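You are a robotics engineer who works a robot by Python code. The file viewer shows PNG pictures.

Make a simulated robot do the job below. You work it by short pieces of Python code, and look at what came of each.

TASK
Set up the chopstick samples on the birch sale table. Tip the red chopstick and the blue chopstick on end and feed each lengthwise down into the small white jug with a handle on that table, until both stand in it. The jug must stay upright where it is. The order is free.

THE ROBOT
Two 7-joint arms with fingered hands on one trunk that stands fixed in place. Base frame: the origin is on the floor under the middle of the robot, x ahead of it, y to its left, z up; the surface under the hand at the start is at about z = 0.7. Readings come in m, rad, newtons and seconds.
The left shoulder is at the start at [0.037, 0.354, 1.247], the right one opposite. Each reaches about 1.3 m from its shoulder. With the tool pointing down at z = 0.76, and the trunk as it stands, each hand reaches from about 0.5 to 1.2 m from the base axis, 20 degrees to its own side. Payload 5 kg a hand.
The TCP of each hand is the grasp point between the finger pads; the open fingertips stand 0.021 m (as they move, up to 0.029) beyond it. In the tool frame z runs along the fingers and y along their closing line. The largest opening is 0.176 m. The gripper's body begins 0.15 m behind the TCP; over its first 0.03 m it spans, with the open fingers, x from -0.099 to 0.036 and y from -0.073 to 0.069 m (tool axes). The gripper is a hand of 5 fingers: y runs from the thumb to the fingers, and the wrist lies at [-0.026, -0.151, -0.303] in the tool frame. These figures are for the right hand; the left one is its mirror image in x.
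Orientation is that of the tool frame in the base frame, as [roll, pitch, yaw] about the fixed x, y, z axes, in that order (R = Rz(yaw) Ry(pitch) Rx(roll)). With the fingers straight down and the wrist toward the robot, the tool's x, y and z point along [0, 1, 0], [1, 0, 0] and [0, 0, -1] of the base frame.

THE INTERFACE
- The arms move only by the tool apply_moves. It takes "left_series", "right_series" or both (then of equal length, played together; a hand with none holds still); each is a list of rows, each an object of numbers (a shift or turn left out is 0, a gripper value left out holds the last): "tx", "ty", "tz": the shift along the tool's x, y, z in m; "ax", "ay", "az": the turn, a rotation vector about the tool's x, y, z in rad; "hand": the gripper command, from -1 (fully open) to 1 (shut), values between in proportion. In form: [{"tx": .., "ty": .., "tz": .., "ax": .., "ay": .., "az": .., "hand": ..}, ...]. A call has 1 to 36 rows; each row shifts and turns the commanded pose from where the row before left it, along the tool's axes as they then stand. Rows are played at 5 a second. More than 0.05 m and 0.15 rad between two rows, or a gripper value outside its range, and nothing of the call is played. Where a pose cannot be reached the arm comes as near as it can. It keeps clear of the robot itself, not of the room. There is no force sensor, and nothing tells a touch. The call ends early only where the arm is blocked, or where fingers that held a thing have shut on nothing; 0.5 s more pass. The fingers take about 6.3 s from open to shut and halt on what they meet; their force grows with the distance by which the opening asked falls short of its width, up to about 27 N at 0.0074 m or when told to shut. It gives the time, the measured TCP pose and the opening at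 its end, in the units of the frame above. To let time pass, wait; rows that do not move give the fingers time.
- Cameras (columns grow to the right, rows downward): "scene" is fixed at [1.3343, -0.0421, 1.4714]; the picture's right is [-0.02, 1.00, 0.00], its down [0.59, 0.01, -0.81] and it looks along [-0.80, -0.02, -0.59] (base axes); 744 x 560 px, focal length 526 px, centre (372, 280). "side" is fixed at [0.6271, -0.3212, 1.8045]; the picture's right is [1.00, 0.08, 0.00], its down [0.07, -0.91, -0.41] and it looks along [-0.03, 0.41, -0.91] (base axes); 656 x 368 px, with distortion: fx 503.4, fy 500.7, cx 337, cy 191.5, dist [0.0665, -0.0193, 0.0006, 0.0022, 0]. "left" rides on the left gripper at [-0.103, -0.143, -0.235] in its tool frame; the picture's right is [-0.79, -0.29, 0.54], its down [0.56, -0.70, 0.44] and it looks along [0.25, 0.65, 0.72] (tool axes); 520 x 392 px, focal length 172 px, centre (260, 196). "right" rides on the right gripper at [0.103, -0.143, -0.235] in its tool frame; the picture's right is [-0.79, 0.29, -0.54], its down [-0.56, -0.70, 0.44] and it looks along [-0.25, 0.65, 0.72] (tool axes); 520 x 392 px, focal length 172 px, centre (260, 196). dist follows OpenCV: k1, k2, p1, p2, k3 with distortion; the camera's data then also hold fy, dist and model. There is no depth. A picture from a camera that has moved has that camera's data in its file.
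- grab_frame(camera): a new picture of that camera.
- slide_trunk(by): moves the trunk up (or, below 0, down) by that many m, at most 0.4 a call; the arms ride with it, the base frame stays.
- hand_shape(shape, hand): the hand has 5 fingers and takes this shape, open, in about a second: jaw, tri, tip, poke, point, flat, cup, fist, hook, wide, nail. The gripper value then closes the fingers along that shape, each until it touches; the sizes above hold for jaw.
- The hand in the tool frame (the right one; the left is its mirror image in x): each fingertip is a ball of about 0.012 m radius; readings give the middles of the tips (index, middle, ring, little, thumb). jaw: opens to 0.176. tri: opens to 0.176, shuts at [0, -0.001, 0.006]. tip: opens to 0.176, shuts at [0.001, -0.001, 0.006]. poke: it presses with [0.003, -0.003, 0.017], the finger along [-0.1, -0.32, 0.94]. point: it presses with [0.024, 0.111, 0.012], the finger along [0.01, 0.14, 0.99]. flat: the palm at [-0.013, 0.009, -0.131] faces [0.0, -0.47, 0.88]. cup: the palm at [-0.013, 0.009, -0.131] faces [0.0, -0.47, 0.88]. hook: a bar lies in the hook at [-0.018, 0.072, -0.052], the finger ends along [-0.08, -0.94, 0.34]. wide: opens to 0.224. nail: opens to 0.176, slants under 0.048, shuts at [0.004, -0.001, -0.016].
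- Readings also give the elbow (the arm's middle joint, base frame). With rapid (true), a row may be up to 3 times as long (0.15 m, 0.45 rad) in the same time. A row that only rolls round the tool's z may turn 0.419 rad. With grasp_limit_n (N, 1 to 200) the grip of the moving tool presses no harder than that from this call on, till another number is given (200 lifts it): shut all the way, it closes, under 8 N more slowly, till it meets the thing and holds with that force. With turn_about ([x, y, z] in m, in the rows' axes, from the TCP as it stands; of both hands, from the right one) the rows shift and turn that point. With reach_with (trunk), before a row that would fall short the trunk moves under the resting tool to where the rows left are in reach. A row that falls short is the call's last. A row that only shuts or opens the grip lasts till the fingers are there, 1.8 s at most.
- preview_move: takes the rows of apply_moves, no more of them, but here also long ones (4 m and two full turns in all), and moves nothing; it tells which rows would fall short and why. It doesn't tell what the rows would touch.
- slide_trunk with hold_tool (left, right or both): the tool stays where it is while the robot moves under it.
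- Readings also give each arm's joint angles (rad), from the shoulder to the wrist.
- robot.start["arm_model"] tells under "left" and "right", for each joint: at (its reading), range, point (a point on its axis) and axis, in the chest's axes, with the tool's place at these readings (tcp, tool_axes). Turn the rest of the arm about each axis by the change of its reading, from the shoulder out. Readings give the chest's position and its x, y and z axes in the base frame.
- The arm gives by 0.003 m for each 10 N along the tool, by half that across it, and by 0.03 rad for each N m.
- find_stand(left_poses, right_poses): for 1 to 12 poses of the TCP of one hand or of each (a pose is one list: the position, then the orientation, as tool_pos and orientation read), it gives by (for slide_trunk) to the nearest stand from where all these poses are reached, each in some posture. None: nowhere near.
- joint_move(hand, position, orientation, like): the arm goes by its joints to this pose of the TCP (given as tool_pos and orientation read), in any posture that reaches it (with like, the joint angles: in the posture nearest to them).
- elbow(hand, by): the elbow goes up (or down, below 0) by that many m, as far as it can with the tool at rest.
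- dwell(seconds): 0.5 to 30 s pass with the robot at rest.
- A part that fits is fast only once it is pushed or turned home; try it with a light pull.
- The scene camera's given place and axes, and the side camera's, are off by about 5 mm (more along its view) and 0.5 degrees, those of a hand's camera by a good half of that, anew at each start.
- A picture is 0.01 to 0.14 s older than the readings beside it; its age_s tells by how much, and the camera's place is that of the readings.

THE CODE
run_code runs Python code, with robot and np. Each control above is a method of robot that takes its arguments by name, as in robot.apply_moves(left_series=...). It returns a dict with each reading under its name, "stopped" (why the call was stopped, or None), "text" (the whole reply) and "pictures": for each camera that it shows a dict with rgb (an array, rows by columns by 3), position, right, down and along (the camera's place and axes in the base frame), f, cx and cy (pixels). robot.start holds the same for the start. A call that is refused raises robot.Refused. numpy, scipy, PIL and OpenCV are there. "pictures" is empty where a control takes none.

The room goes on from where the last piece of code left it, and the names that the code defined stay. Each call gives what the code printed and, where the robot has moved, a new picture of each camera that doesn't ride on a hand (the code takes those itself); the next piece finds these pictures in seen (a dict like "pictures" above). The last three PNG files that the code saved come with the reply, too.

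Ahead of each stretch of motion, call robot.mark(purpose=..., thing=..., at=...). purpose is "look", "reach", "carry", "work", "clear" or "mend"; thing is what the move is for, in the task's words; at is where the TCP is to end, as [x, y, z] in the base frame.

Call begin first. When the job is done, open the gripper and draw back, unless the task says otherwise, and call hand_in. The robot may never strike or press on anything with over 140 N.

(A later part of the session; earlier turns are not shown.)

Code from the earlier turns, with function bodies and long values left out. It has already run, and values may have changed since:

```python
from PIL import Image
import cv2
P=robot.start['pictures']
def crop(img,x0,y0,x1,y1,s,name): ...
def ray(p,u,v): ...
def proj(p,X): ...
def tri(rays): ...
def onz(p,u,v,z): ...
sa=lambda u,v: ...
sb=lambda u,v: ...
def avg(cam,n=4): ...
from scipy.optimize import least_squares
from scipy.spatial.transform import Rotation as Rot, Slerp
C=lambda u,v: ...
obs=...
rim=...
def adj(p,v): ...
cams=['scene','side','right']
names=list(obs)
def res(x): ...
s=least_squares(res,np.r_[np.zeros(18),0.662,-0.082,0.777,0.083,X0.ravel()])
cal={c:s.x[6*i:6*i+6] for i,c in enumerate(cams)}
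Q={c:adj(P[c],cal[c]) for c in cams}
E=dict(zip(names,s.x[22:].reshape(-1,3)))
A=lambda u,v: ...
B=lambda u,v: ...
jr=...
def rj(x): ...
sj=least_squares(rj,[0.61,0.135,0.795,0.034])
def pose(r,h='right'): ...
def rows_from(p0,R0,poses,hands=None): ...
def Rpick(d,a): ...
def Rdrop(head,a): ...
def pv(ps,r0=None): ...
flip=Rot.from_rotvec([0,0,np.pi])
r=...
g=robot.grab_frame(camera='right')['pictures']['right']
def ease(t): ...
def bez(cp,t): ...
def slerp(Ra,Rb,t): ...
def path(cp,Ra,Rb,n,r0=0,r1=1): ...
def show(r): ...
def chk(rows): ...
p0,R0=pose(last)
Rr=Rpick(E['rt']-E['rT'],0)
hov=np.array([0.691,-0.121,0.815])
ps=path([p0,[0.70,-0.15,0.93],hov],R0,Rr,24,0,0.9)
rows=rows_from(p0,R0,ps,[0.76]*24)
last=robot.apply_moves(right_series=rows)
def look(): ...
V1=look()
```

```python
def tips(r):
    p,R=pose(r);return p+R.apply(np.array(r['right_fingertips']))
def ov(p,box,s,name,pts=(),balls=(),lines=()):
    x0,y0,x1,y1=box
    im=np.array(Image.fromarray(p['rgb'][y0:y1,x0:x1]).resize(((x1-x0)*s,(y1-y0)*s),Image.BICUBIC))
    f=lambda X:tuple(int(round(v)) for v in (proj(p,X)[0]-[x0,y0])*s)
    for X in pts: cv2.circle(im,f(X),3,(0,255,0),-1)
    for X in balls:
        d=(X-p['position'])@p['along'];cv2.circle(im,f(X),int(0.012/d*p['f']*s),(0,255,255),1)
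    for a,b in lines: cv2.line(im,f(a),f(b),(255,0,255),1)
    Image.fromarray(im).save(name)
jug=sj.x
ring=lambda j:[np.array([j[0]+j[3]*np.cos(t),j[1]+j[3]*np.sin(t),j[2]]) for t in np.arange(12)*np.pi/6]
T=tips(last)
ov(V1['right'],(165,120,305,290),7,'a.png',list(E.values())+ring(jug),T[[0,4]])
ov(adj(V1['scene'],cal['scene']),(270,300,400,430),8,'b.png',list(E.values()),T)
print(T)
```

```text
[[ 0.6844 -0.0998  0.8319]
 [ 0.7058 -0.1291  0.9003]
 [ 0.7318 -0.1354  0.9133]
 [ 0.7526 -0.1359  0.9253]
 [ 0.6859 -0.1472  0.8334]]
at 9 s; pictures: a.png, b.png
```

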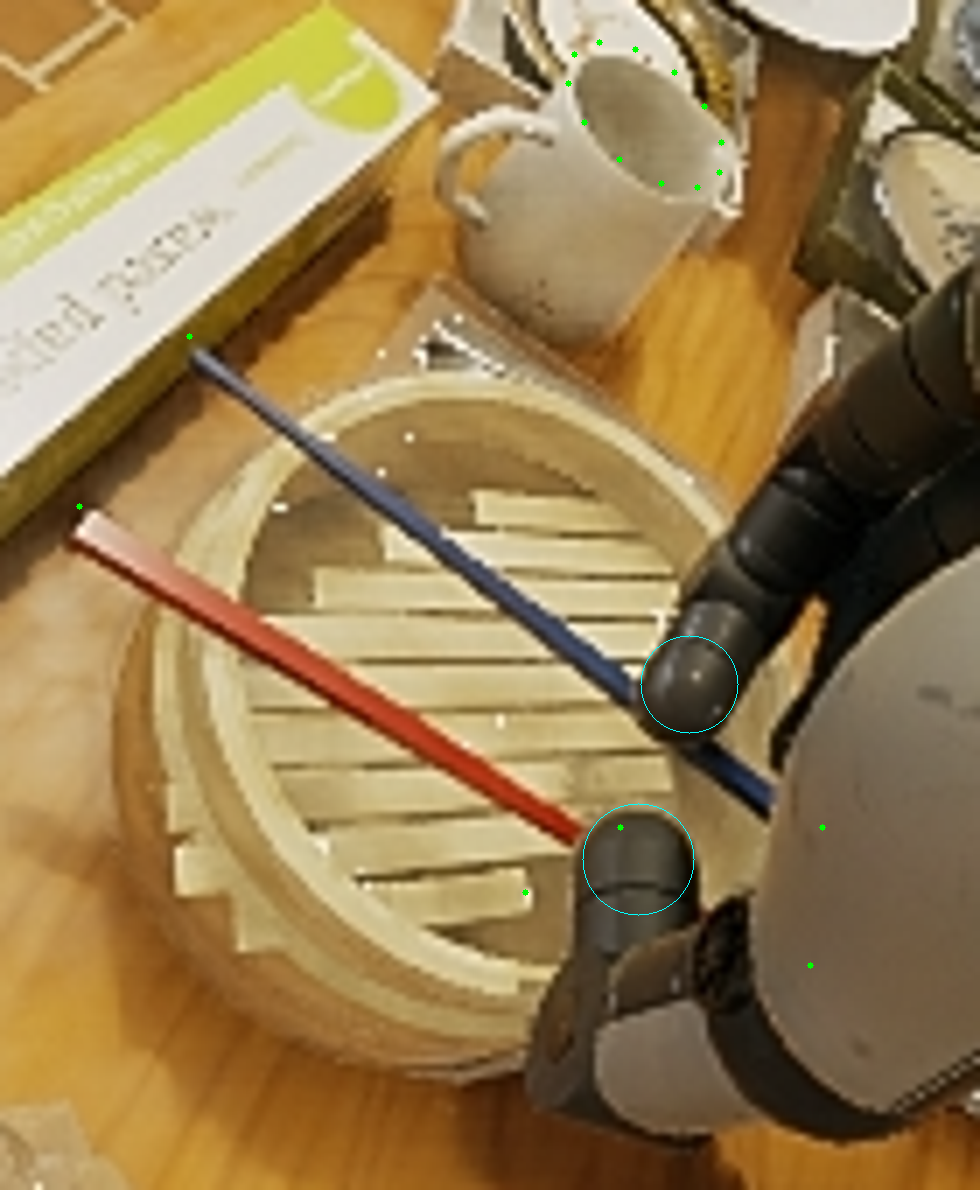

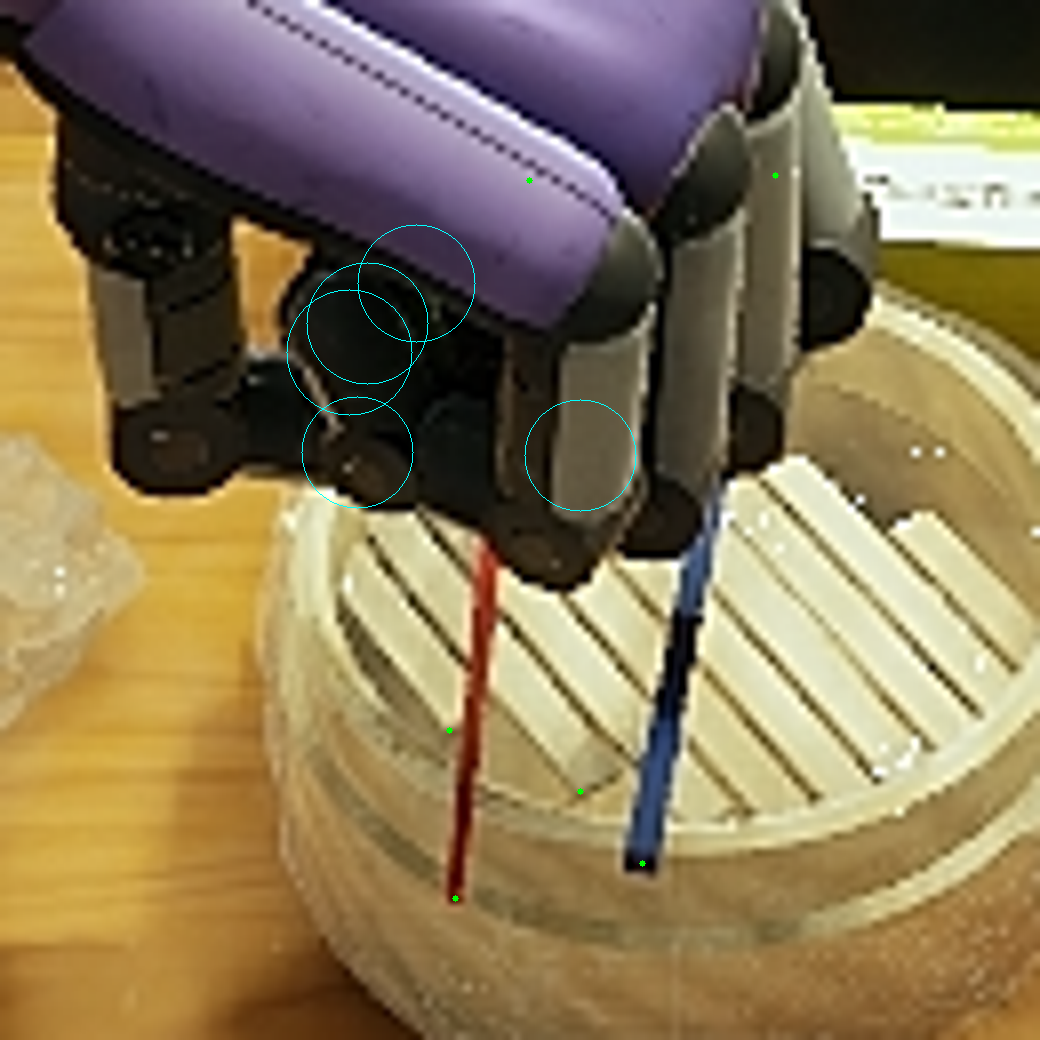

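```python
def adjc(p,v):
    q=dict(p);M=np.c_[p['right'],p['down'],p['along']];M2=M@Rot.from_rotvec(v[3:6]).as_matrix()
    q['position']=p['position']+M@v[:3];q['right'],q['down'],q['along']=M2.T
    return q
views={'scene':('scene',P['scene']),'side':('side',P['side']),'right':('right',P['right']),'r1':('right',V1['right']),'left':('left',P['left'])}
D=lambda u,v:(165+u/7,120+v/7)
B8=lambda u,v:(300+u/8,240+v/8);A8=lambda u,v:(298+u/8,315+v/8)
obs['rT']['r1']=D(78,525);obs['bt']['r1']=D(193,354);obs['sl2']['r1']=D(532,912)
obs['sl3']={'scene':A8(700,390),'side':B8(383,218),'r1':D(472,491)}
obs['sl4']={'scene':A8(575,335),'side':B8(308,325),'r1':D(384,530)}
obs['wax']={'scene':sa(838,92),'side':sb(66,196),'r1':D(328,4)}
rim['r1']=[D(*q) for q in [(500,978),(400,948),(300,860),(235,740),(220,630),(250,510),(320,425),(420,388),(520,392),(620,435),(700,505)]]
jr['r1']=[D(*q) for q in [(570,95),(580,60),(615,52),(660,70),(700,110),(585,130),(620,170),(660,193)]]
fix=[('r1',T[0],D(692,689),0.6),('r1',T[4],D(638,862),0.6)]
camn=['scene','side','right','left']
def BA():
    names=list(obs)
    X0=np.array([tri([ray(views[c][1],*uv) for c,uv in obs[n].items()])[0] for n in names])
    def res(x):
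        cl={c:x[6*i:6*i+6] for i,c in enumerate(camn)};r=[]
        Q={k:adjc(p,cl[c]) for k,(c,p) in views.items()}
        for c in camn:
            s=0.55 if c in('right','left') else 1
            r+=list(cl[c][:3]/(np.array([0.003,0.003,0.006])*s))+list(cl[c][3:]/(0.006*s))
        for n,Xn in zip(names,x[32:].reshape(-1,3)):
            for c,uv in obs[n].items(): r+=list((proj(Q[c],Xn)[0]-uv)/0.5)
        for c,X,uv,sg in fix: r+=list((proj(Q[c],X)[0]-uv)/sg)
        for dd,cc in((rim,x[24:28]),(jr,x[28:32])):
            for c in dd:
                for uv in dd[c]:
                    q=onz(Q[c],*uv,cc[2]);r.append((np.hypot(*(q[:2]-cc[:2]))-cc[3])/0.0015)
        return np.array(r)
    s=least_squares(res,np.r_[np.zeros(24),0.66,-0.078,0.78,0.086,jug,X0.ravel()],loss='soft_l1')
    return {c:s.x[6*i:6*i+6] for i,c in enumerate(camn)},s.x[24:28],s.x[28:32],dict(zip(names,s.x[32:].reshape(-1,3))),s
cl,stm,jug,E,s=BA();print(s.cost,np.abs(s.fun).max(),cl,stm,jug,E,sep='\n')
```

```text
18.18997440472406
2.1445962198924784
{'scene': array([ 0.0014,  0.    ,  0.0013, -0.0021,  0.0048,  0.0006]), 'side': array([-0.    , -0.0001,  0.0067, -0.0013,  0.0014, -0.0004]), 'right': array([-0.0011, -0.    ,  0.0071,  0.0012,  0.0039,  0.002 ]), 'left': array([-0., -0.,  0., -0.,  0., -0.])}
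[ 0.6634 -0.0772  0.7775  0.0864]
[0.6122 0.1395 0.7896 0.0343]
{'rT': array([ 0.5519, -0.1224,  0.7871]), 'rt': array([ 0.7703, -0.1222,  0.7828]), 'bt': array([ 0.5448, -0.0623,  0.783 ]), 'bT': array([ 0.7624, -0.0841,  0.7852]), 'sl1': array([ 0.7164, -0.1007,  0.7533]), 'sl2': array([ 0.6977, -0.1312,  0.7518]), 'sl3': array([ 0.628 , -0.0238,  0.7523]), 'sl4': array([ 0.6109, -0.0541,  0.7527]), 'wax': array([0.4937, 0.1266, 0.7516])}
at 9 s; pictures: none, as the robot has not moved
```

```python
cmd=(hov.copy(),Rr)
def go(ps,hands=None,**kw):
    global cmd,last
    rows=rows_from(*cmd,ps,hands);chk(rows)
    last=robot.apply_moves(right_series=rows,**kw);cmd=ps[-1];show(last)
    p,R=pose(last);print('err',p-cmd[0],(cmd[1].inv()*R).as_rotvec())
tgt=np.array([0.694,-0.121,0.776])
go(path([hov,tgt],Rr,Rr,6),[0.81]*6)
V2=look();T=tips(last);print(T)
ov(adjc(V2['right'],cl['right']),(165,140,305,290),7,'a.png',list(E.values()),T[[0,4]])
ov(adjc(V2['scene'],cl['scene']),(270,300,400,430),8,'b.png',list(E.values()),T[[0,4]])
```

```text
n 6 max step 0.009416625696403835 0.0
stopped None
time_s 10.3
right_tool_pos [0.6906, -0.1211, 0.7784]
right_orientation [3.141, -0.003, -3.135]
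right_finger_gap 0.0159
right_shape nail
right_fingertips [[0.0063, 0.0219, -0.0154], [-0.0156, -0.0057, -0.0831], [-0.0424, -0.0131, -0.0962], [-0.0632, -0.0153, -0.1072], [0.0036, -0.0217, -0.017]]
right_joint angles [0.857, 0.489, -0.766, 1.7, 1.333, -1.452, -0.724]
right_elbow [0.381, -0.5671, 0.9448]
right joints allow a turn about the tool's z of [2.443, -2.618]
err [-0.0034 -0.0001  0.0024] [-0.0006  0.003  -0.004 ]
[[ 0.6842 -0.0993  0.7938]
 [ 0.7065 -0.1267  0.8614]
 [ 0.7334 -0.134   0.8745]
 [ 0.7542 -0.136   0.8854]
 [ 0.6872 -0.1428  0.7954]]
at 10 s; pictures: scene, side, a.png, b.png
```

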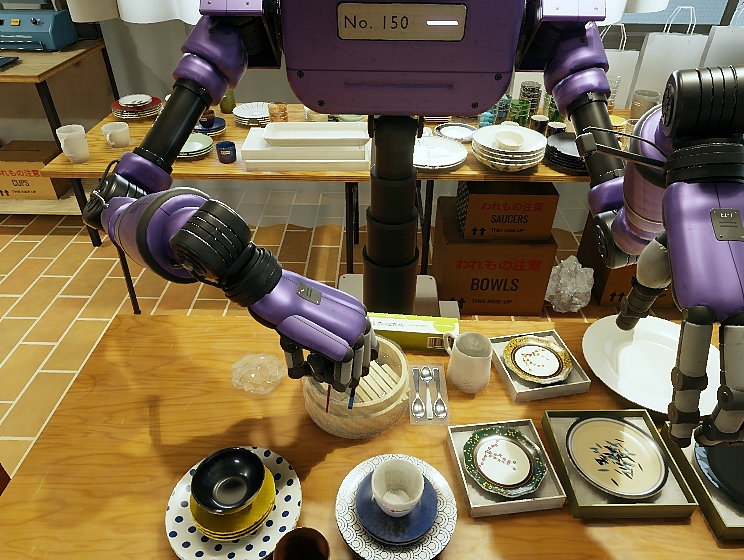

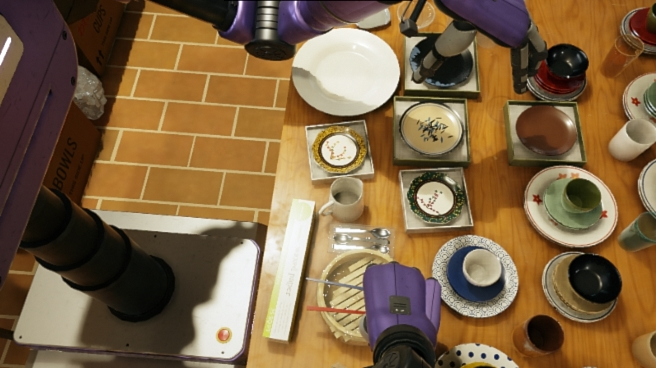

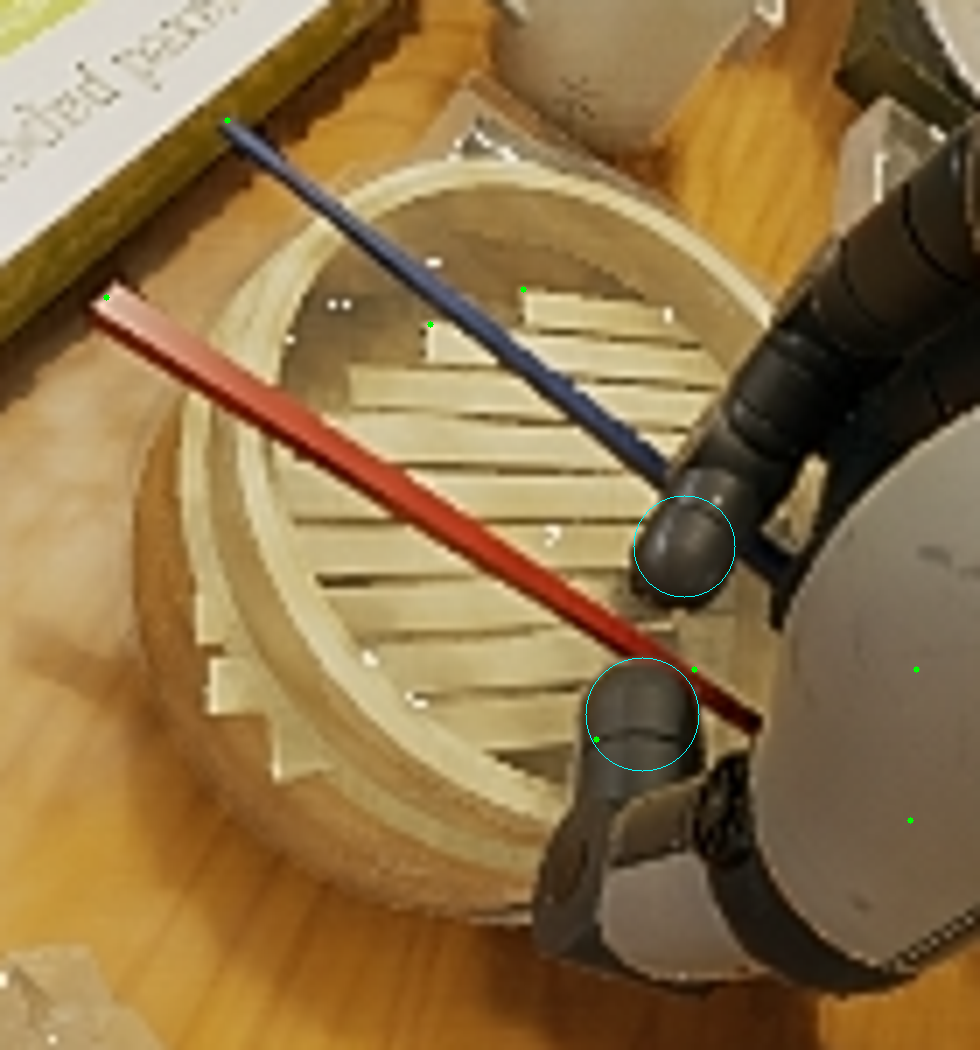

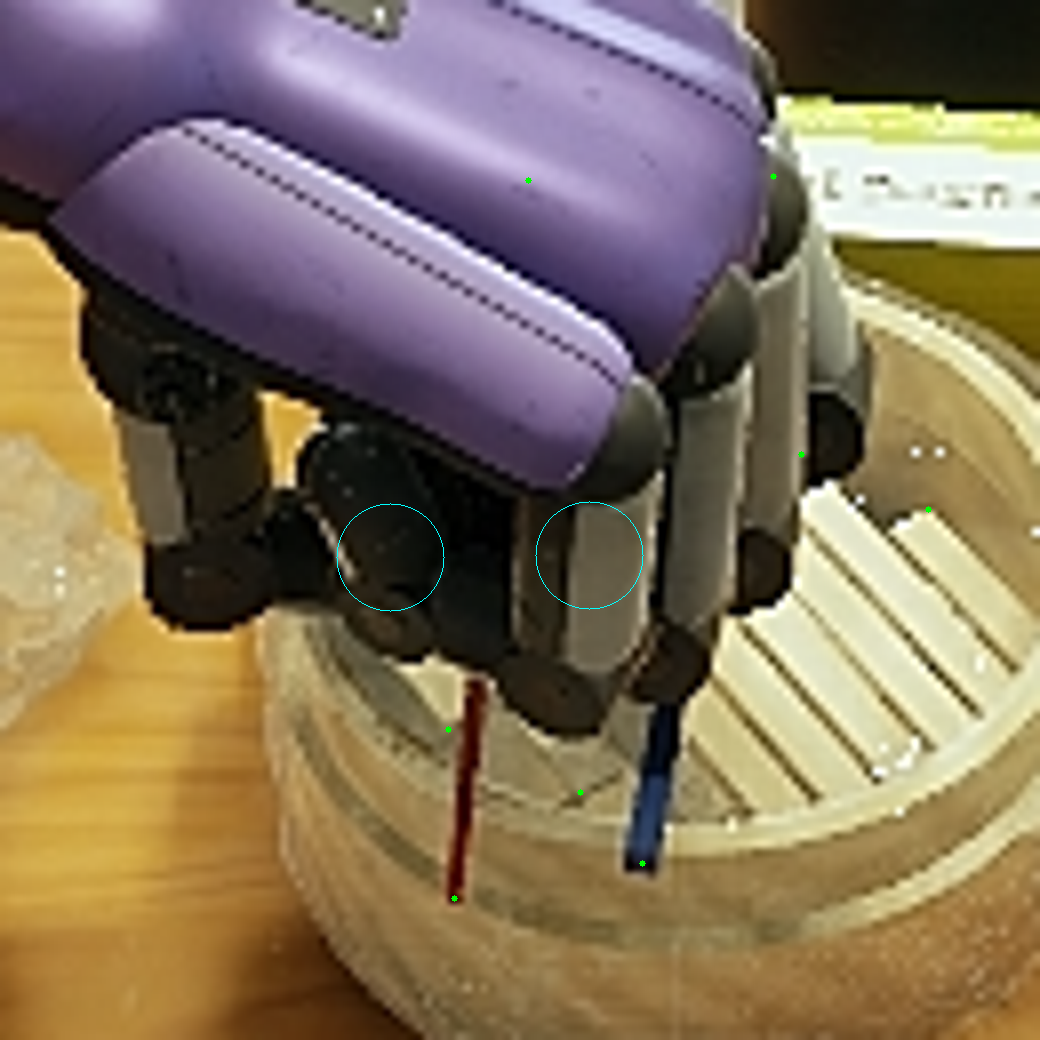

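```python
r2=last
go(path([cmd[0],[0.694,-0.122,0.772]],Rr,Rr,2))
V3=look();T=tips(last);print(T)
ov(adjc(V3['right'],cl['right']),(165,140,305,290),7,'a.png',list(E.values()),T[[0,4]])
```

```text
n 2 max step 0.0020615528128088327 0.0
stopped None
time_s 11.2
right_tool_pos [0.6903, -0.1211, 0.7792]
right_orientation [3.134, -0.003, -3.137]
right_finger_gap 0.0169
right_shape nail
right_fingertips [[0.0045, 0.0208, -0.0144], [-0.0171, -0.007, -0.0825], [-0.0424, -0.0131, -0.0962], [-0.0632, -0.0153, -0.1072], [0.0036, -0.0217, -0.017]]
right_joint angles [0.853, 0.49, -0.764, 1.702, 1.335, -1.449, -0.728]
right_elbow [0.3782, -0.5661, 0.944]
right joints allow a turn about the tool's z of [2.094, -2.618]
err [-0.0037  0.0009  0.0072] [-0.0076  0.003  -0.002 ]
[[ 0.6857 -0.1004  0.7938]
 [ 0.7077 -0.1286  0.8616]
 [ 0.7331 -0.1347  0.8752]
 [ 0.7539 -0.1369  0.8861]
 [ 0.6869 -0.1429  0.796 ]]
at 11 s; pictures: scene, side, a.png
```

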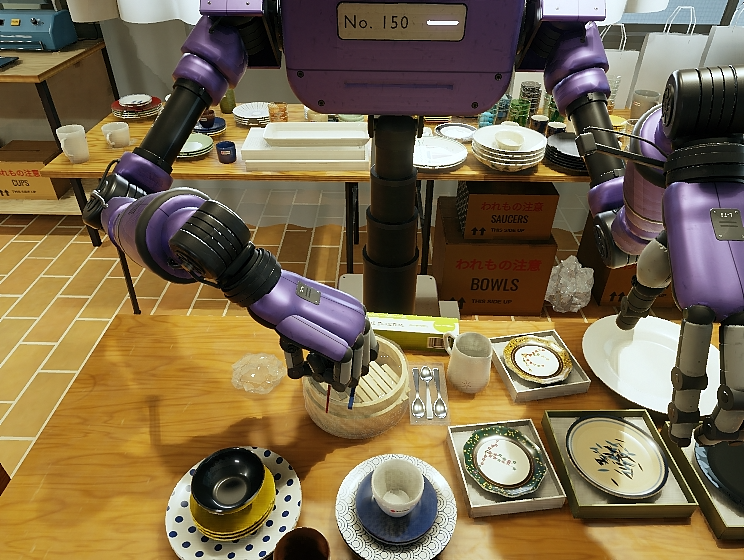

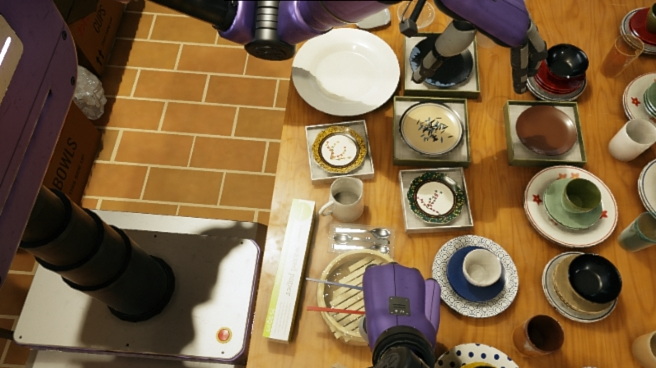

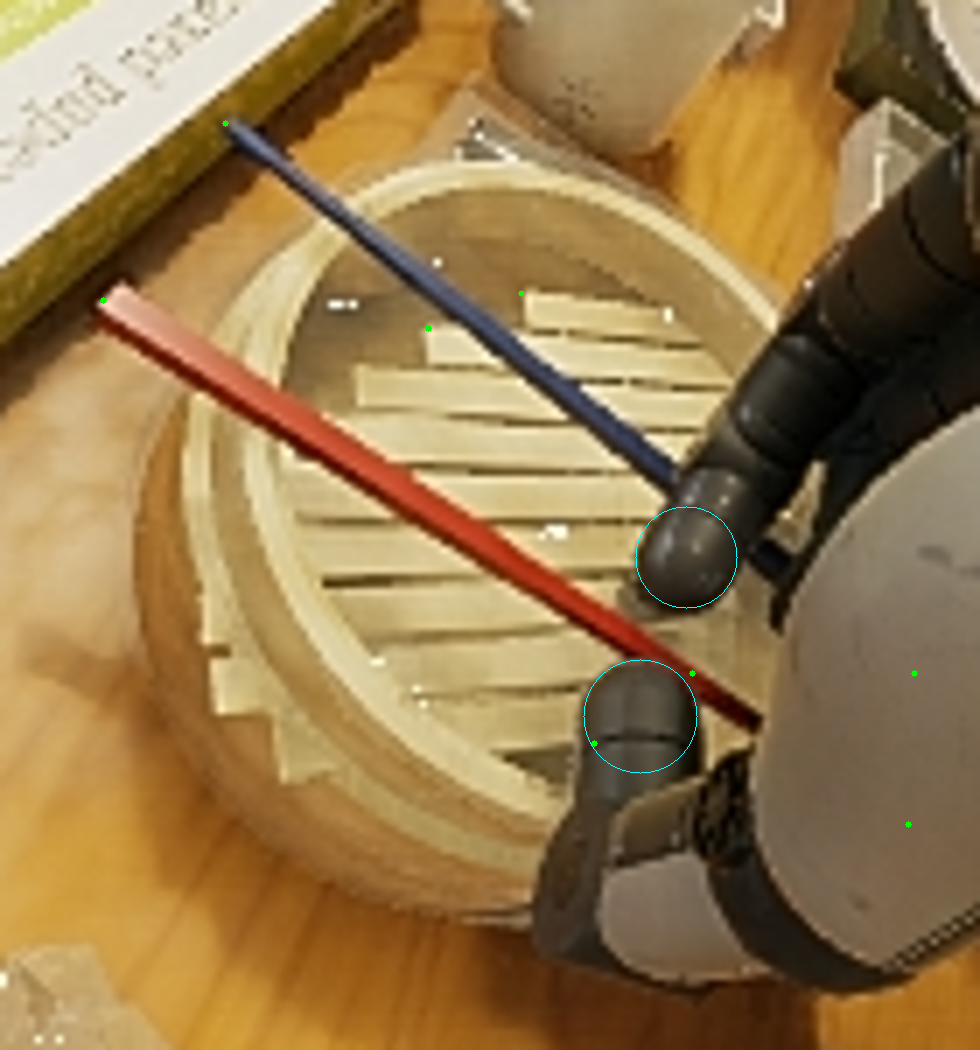

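```python
q=(np.array([0.694,-0.122,0.7745]),Rr)
go([q,q],[None,1],grasp_limit_n=5)
V4=look();T=tips(last);print(T)
ov(adjc(V4['right'],cl['right']),(165,140,305,290),7,'a.png',list(E.values()),T[[0,4]])
```

```text
n 2 max step 0.002499999999999947 0.0
stopped None
time_s 12.7
right_tool_pos [0.6913, -0.1231, 0.7781]
right_orientation [3.141, -0.003, -3.139]
right_finger_gap 0.0
right_shape nail
right_fingertips [[0.0082, 0.0116, -0.0159], [-0.0169, -0.0073, -0.0875], [-0.0429, -0.0126, -0.1], [-0.0632, -0.0137, -0.1111], [0.0038, -0.0132, -0.0161]]
right_joint angles [0.855, 0.49, -0.766, 1.703, 1.332, -1.452, -0.724]
right_elbow [0.3763, -0.5684, 0.9474]
right joints allow a turn about the tool's z of [2.443, -2.618]
err [-0.0027 -0.0011  0.0036] [-0.0006  0.003  -0.    ]
[[ 0.6831 -0.1115  0.794 ]
 [ 0.7085 -0.1304  0.8655]
 [ 0.7345 -0.1356  0.878 ]
 [ 0.7549 -0.1367  0.889 ]
 [ 0.6876 -0.1363  0.7942]]
at 13 s; pictures: scene, side, a.png
```

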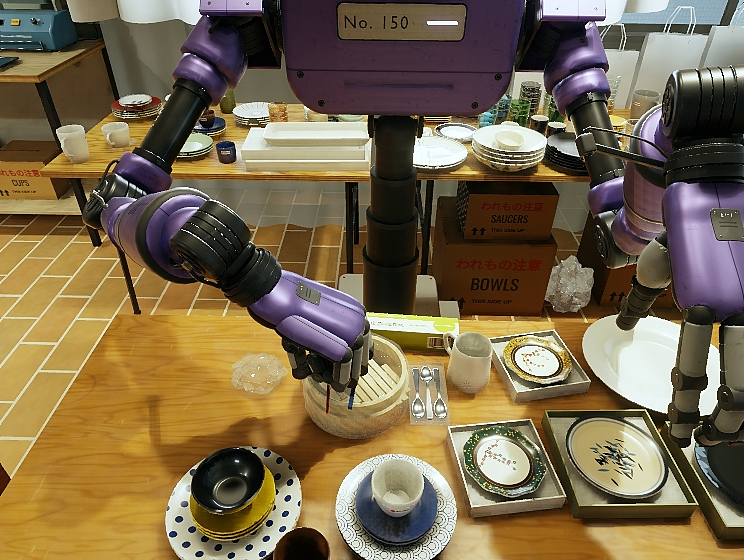

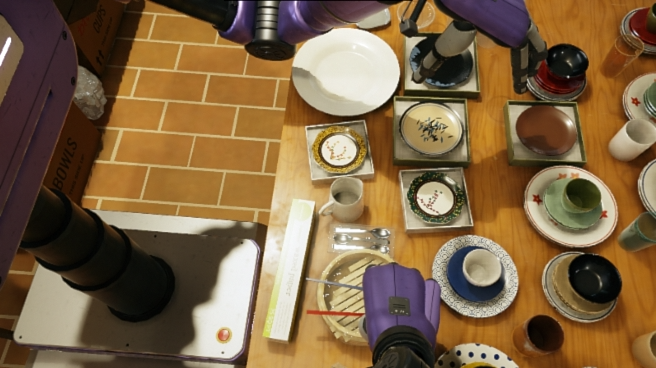

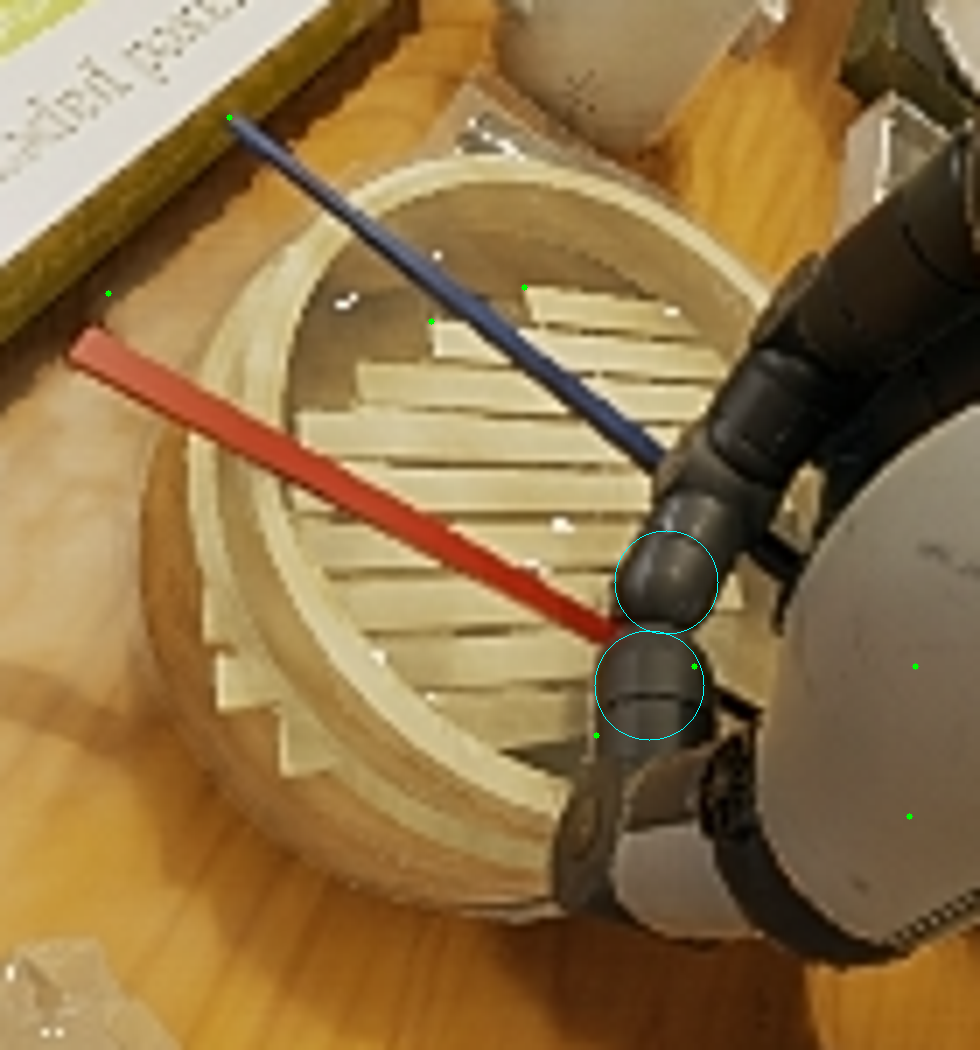

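```python
robot.mark(purpose='carry',thing='red chopstick',at=[0.694,-0.122,0.8225])
go([(np.array([0.694,-0.122,0.7745+0.008*i]),Rr) for i in range(1,7)])
V5=look();T=tips(last);print(T);r5=last
ov(adjc(V5['right'],cl['right']),(165,140,305,290),7,'a.png',list(E.values()),T[[0,4]])
ov(adjc(V5['side'],cl['side']),(280,240,410,360),8,'b.png',list(E.values()))
ov(adjc(V5['scene'],cl['scene']),(270,300,400,430),8,'c.png',list(E.values()),T[[0,4]])
```

```text
n 6 max step 0.008000000000000005 0.0
stopped None
time_s 14.3
right_tool_pos [0.6917, -0.1224, 0.8233]
right_orientation [3.141, -0.002, -3.139]
right_finger_gap 0.0
right_shape nail
right_fingertips [[0.0055, 0.0117, -0.0151], [-0.0146, -0.0049, -0.0996], [-0.0445, -0.0085, -0.1113], [-0.0647, -0.0105, -0.1214], [0.0038, -0.0132, -0.0161]]
right_joint angles [0.902, 0.49, -0.749, 1.731, 1.36, -1.497, -0.675]
right_elbow [0.3885, -0.5674, 0.9627]
right joints allow a turn about the tool's z of [1.92, -2.618]
err [-0.0023 -0.0004  0.0008] [-0.0006  0.002  -0.    ]
[[ 0.6862 -0.1107  0.8384]
 [ 0.7065 -0.1273  0.9229]
 [ 0.7364 -0.1308  0.9345]
 [ 0.7567 -0.1328  0.9446]
 [ 0.688  -0.1356  0.8394]]
at 14 s; pictures: scene, side, a.png, b.png, c.png
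```

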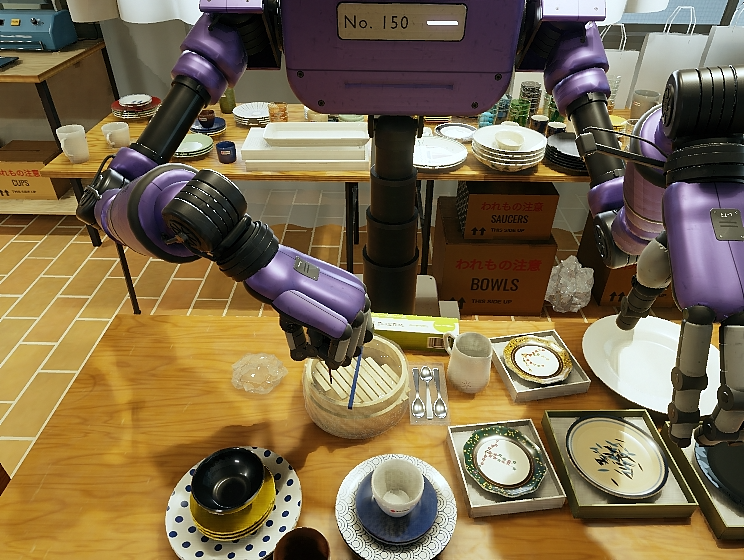

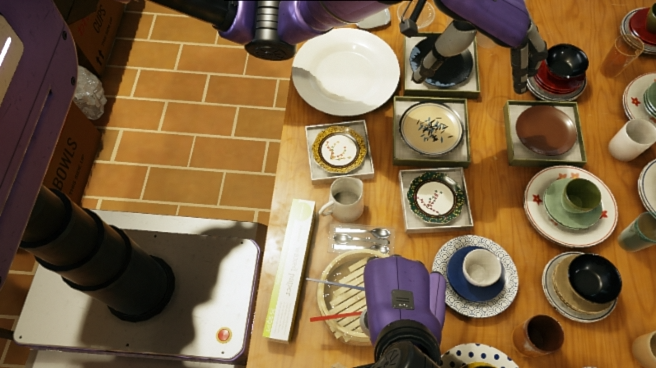

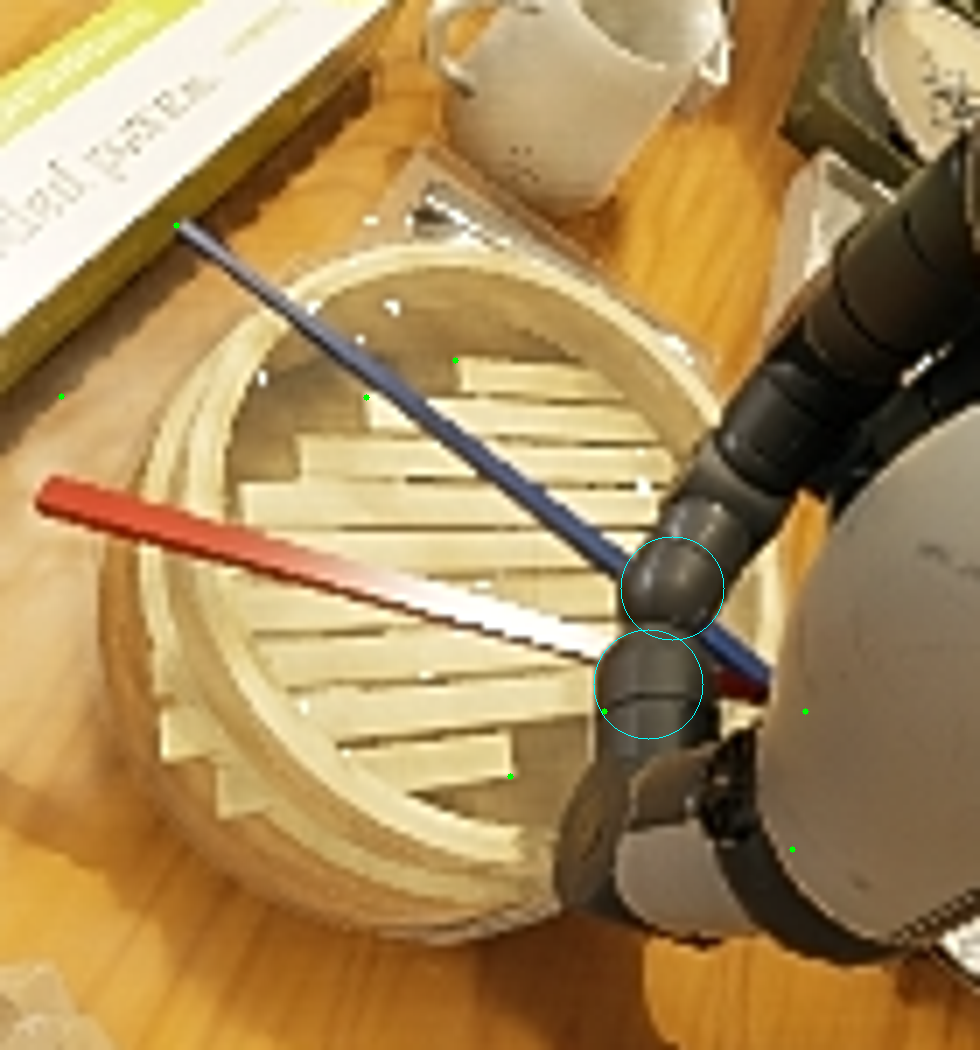

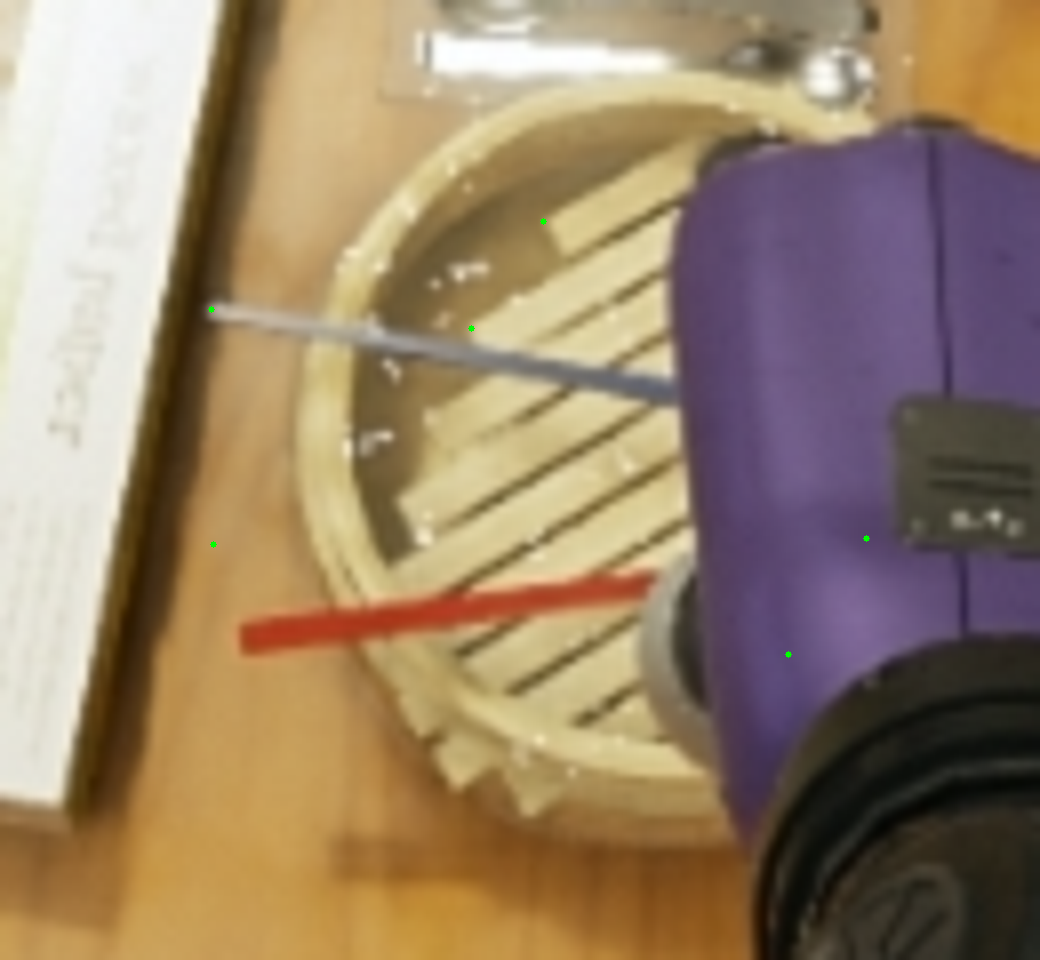

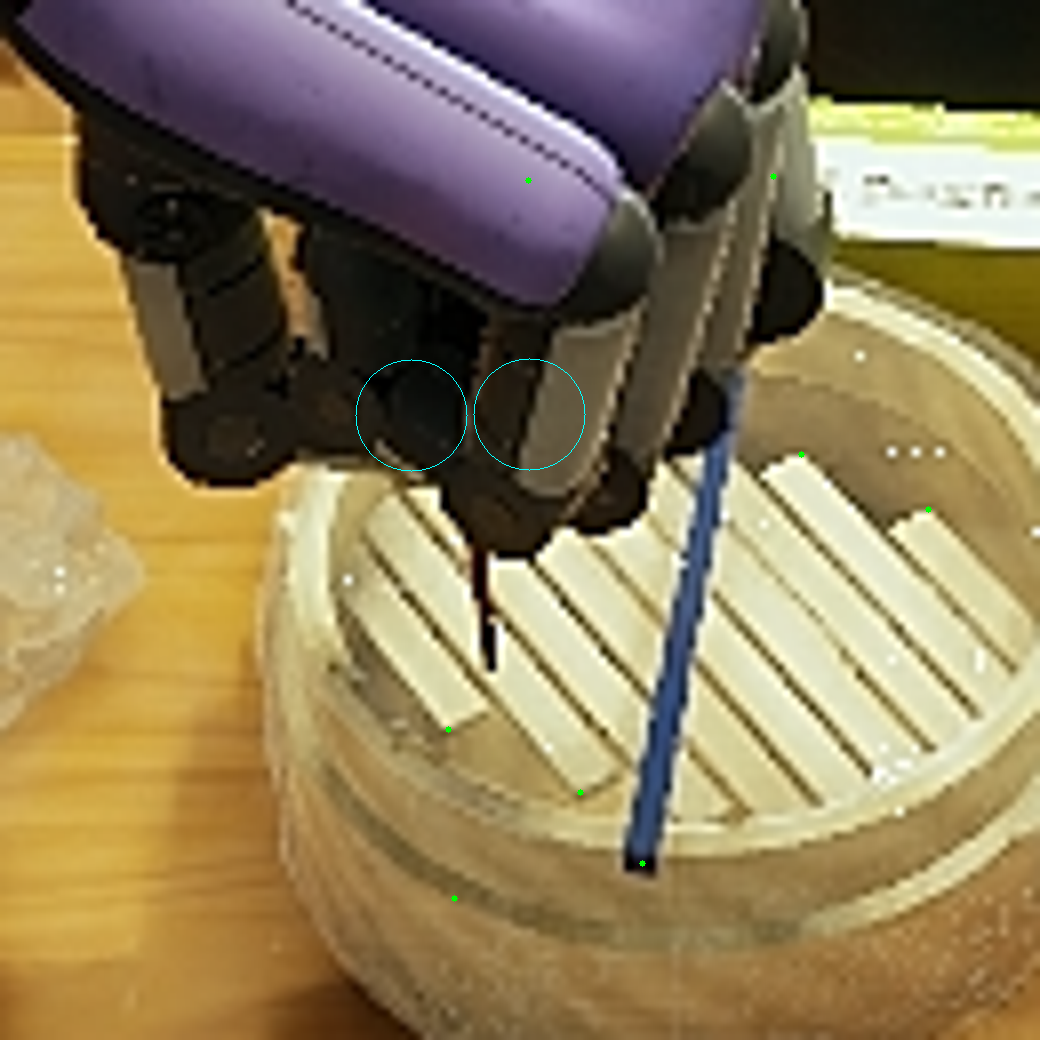

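```python
def cam(V,c): return adjc(V[c],cl[c])
Xe,e=tri([ray(cam(V5,'right'),165+44/7,140+495/7),ray(cam(V5,'side'),280+241/8,240+640/8)]);print(Xe,e)
def plane(p,a,b):
    o,d1=ray(p,*a);_,d2=ray(p,*b);n=np.cross(d1,d2);return o,n/np.linalg.norm(n)
o1,n1=plane(cam(V5,'right'),(165+44/7,140+495/7),(165+600/7,140+650/7))
o2,n2=plane(cam(V5,'side'),(280+241/8,240+640/8),(280+645/8,240+584/8))
o,d=ray(cam(V5,'scene'),270+491/8,300+670/8)
for oo,nn in((o1,n1),(o2,n2)):
    Xt=o+d*((oo-o)@nn)/(d@nn);print(Xt,np.linalg.norm(Xt-Xe))
p,R=pose(last)
Xt=o+d*((o1-o)@n1)/(d@n1)
print(R.inv().apply(Xe-p),R.inv().apply(Xt-p),np.cross(n1,n2)/np.linalg.norm(np.cross(n1,n2)))
```

```text
[ 0.5621 -0.1454  0.7896] [np.float64(0.0007106559165822979), np.float64(0.0007106559165820848)]
[ 0.7709 -0.1116  0.8519] 0.2205464556612414
[ 0.7763 -0.1109  0.8579] 0.22754090240704292
[ 0.1296 -0.0227  0.0339] [-0.0792  0.0106 -0.0288] [-0.9481 -0.1575 -0.276 ]
at 14 s; pictures: none, as the robot has not moved
```

```python
p,R=pose(last)
eT=R.inv().apply(Xe-p);tT=R.inv().apply(Xt-p);dT=(eT-tT)/np.linalg.norm(eT-tT)
def hv(a): return np.array([np.cos(np.radians(a)),np.sin(np.radians(a)),0])
def Rstick(dT,head,lean=0,ldir=0):
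    zt=np.array([0,0,1.]);f=zt-dT*(zt@dT);f/=np.linalg.norm(f)
    Mt=np.c_[dT,f,np.cross(dT,f)];dn=np.array([0,0,-1.]);Mb=np.c_[dn,hv(head),np.cross(dn,hv(head))]
    return Rot.from_rotvec(hv(ldir+90)*np.radians(lean))*Rot.from_matrix(Mb@Mt.T)
def endpath(cp,Rb,n,eT,r0=0,r1=1,start=None):
    st=start or cmd
    e0=st[0]+st[1].apply(eT)
    return [(e-R.apply(eT),R) for e,R in path([e0]+cp,st[1],Rb,n,r0,r1)]
R1=Rstick(dT,30,6,100)
e0=cmd[0]+cmd[1].apply(eT)
ps=endpath([e0+[0,0.02,0.09],[0.612,0.13,0.86],[0.612,0.14,0.817]],R1,26,eT,0.05,1)
R2=Rstick(dT,30,20,100)
ps2=endpath([[0.612,0.137,0.712]],R2,10,eT,start=ps[-1])
rows=rows_from(*cmd,ps+ps2);chk(rows);print(robot.preview_move(right_series=rows)['text'])
key={'cam':[0.103,-0.143,-0.235],'wrist':[-0.026,-0.151,-0.303],'idxPIP':[0.02,0.06,-0.07],'thIP':[0.005,-0.055,-0.02],'lit':[-0.085,0.03,-0.065],'top':tT,'end':eT}
for i in (4,8,12,16,20,25,35):
    p,R=(ps+ps2)[i];print(i,p,{k:(p+R.apply(v)).round(3).tolist() for k,v in key.items()})
```

```text
n 36 max step 0.025231298441657213 0.07962836988881161
every row is in reach
right fingertips at the last pose, as now bent (base frame): [[0.583, 0.188, 0.839], [0.525, 0.15, 0.893], [0.523, 0.151, 0.925], [0.522, 0.154, 0.947], [0.594, 0.168, 0.847]]
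4 [ 0.6918 -0.1079  0.8555] {'cam': [0.576, -0.258, 1.079], 'wrist': [0.7, -0.265, 1.157], 'idxPIP': [0.665, -0.05, 0.925], 'thIP': [0.687, -0.163, 0.874], 'lit': [0.771, -0.077, 0.927], 'top': [0.768, -0.096, 0.89], 'end': [0.566, -0.133, 0.812]}
8 [ 0.6859 -0.0552  0.9102] {'cam': [0.538, -0.226, 1.097], 'wrist': [0.643, -0.23, 1.198], 'idxPIP': [0.642, -0.003, 0.976], 'thIP': [0.681, -0.112, 0.924], 'lit': [0.747, -0.025, 0.998], 'top': [0.753, -0.041, 0.961], 'end': [0.573, -0.085, 0.84]}
12 [0.6743 0.0327 0.953 ] {'cam': [0.498, -0.165, 1.08], 'wrist': [0.573, -0.17, 1.206], 'idxPIP': [0.609, 0.075, 1.007], 'thIP': [0.671, -0.025, 0.962], 'lit': [0.706, 0.06, 1.056], 'top': [0.723, 0.047, 1.021], 'end': [0.588, 0.001, 0.853]}
16 [0.6541 0.1142 0.968 ] {'cam': [0.47, -0.107, 1.026], 'wrist': [0.507, -0.118, 1.167], 'idxPIP': [0.573, 0.146, 1.004], 'thIP': [0.655, 0.056, 0.971], 'lit': [0.653, 0.134, 1.077], 'top': [0.681, 0.126, 1.048], 'end': [0.603, 0.086, 0.845]}
20 [0.6296 0.1532 0.9614] {'cam': [0.456, -0.083, 0.961], 'wrist': [0.459, -0.102, 1.106], 'idxPIP': [0.54, 0.177, 0.979], 'thIP': [0.634, 0.095, 0.962], 'lit': [0.601, 0.165, 1.068], 'top': [0.636, 0.161, 1.046], 'end': [0.611, 0.131, 0.829]}
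25 [0.6128 0.1581 0.9517] {'cam': [0.45, -0.085, 0.921], 'wrist': [0.436, -0.109, 1.065], 'idxPIP': [0.521, 0.178, 0.958], 'thIP': [0.62, 0.1, 0.95], 'lit': [0.571, 0.164, 1.054], 'top': [0.608, 0.163, 1.036], 'end': [0.612, 0.14, 0.817]}
35 [0.6072 0.1867 0.8384] {'cam': [0.445, -0.057, 0.86], 'wrist': [0.425, -0.047, 1.004], 'idxPIP': [0.515, 0.207, 0.836], 'thIP': [0.614, 0.13, 0.851], 'lit': [0.561, 0.217, 0.935], 'top': [0.599, 0.211, 0.919], 'end': [0.612, 0.137, 0.712]}
at 14 s; pictures: scene, side
```

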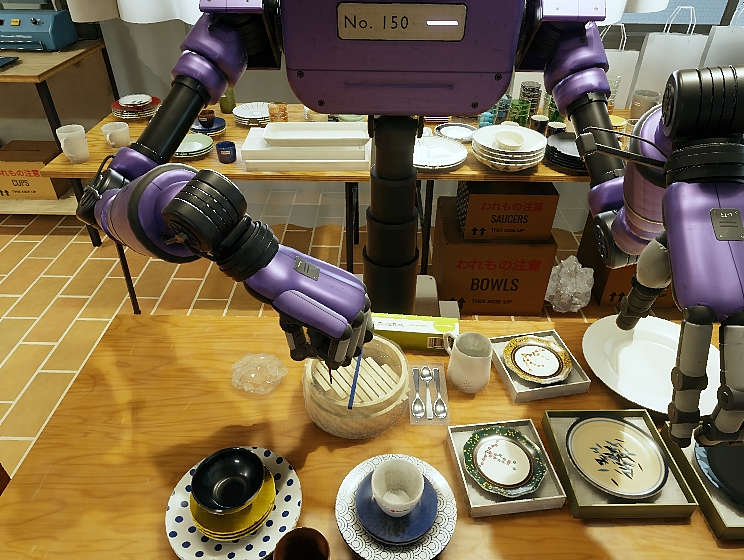

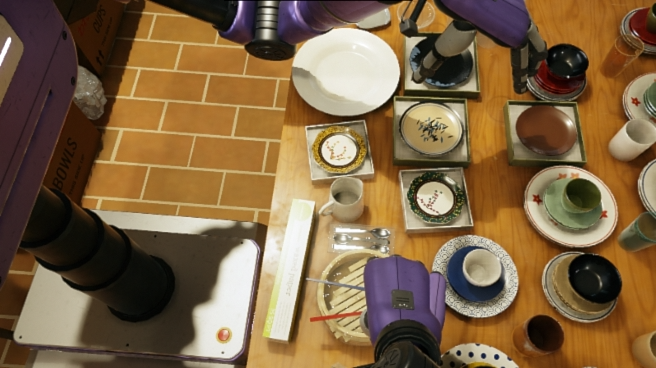

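```python
robot.mark(purpose='carry',thing='red chopstick',at=[float(v) for v in ps[-1][0]])
go(ps)
def view(eT,tT):
    V=look();p,R=pose(last);pp=[p+R.apply(eT),p+R.apply(tT)]+ring(jug)
    ov(cam(V,'right'),(140,140,305,290),6,'a.png',pp)
    ov(cam(V,'side'),(285,110,405,240),8,'b.png',pp)
    ov(cam(V,'scene'),(410,190,560,410),5,'c.png',pp)
    return V
V6=view(eT,tT)
```

```text
n 26 max step 0.025231298441657213 0.07962836988881161
stopped None
time_s 19.7
right_tool_pos [0.6099, 0.1565, 0.9552]
right_orientation [2.963, 1.242, -2.834]
right_finger_gap 0.0
right_shape nail
right_fingertips [[0.0055, 0.0117, -0.0151], [-0.0146, -0.0049, -0.0996], [-0.0445, -0.0085, -0.1113], [-0.0647, -0.0105, -0.1214], [0.0038, -0.0132, -0.0161]]
right_joint angles [0.656, 0.379, -1.016, 2.243, 0.503, -0.775, -1.054]
right_elbow [0.3164, -0.5107, 0.8624]
right joints allow a turn about the tool's z of [1.571, -3.142]
err [-0.0029 -0.0016  0.0035] [-0.0035  0.0008  0.0047]
at 20 s; pictures: scene, side, a.png, b.png, c.png
```

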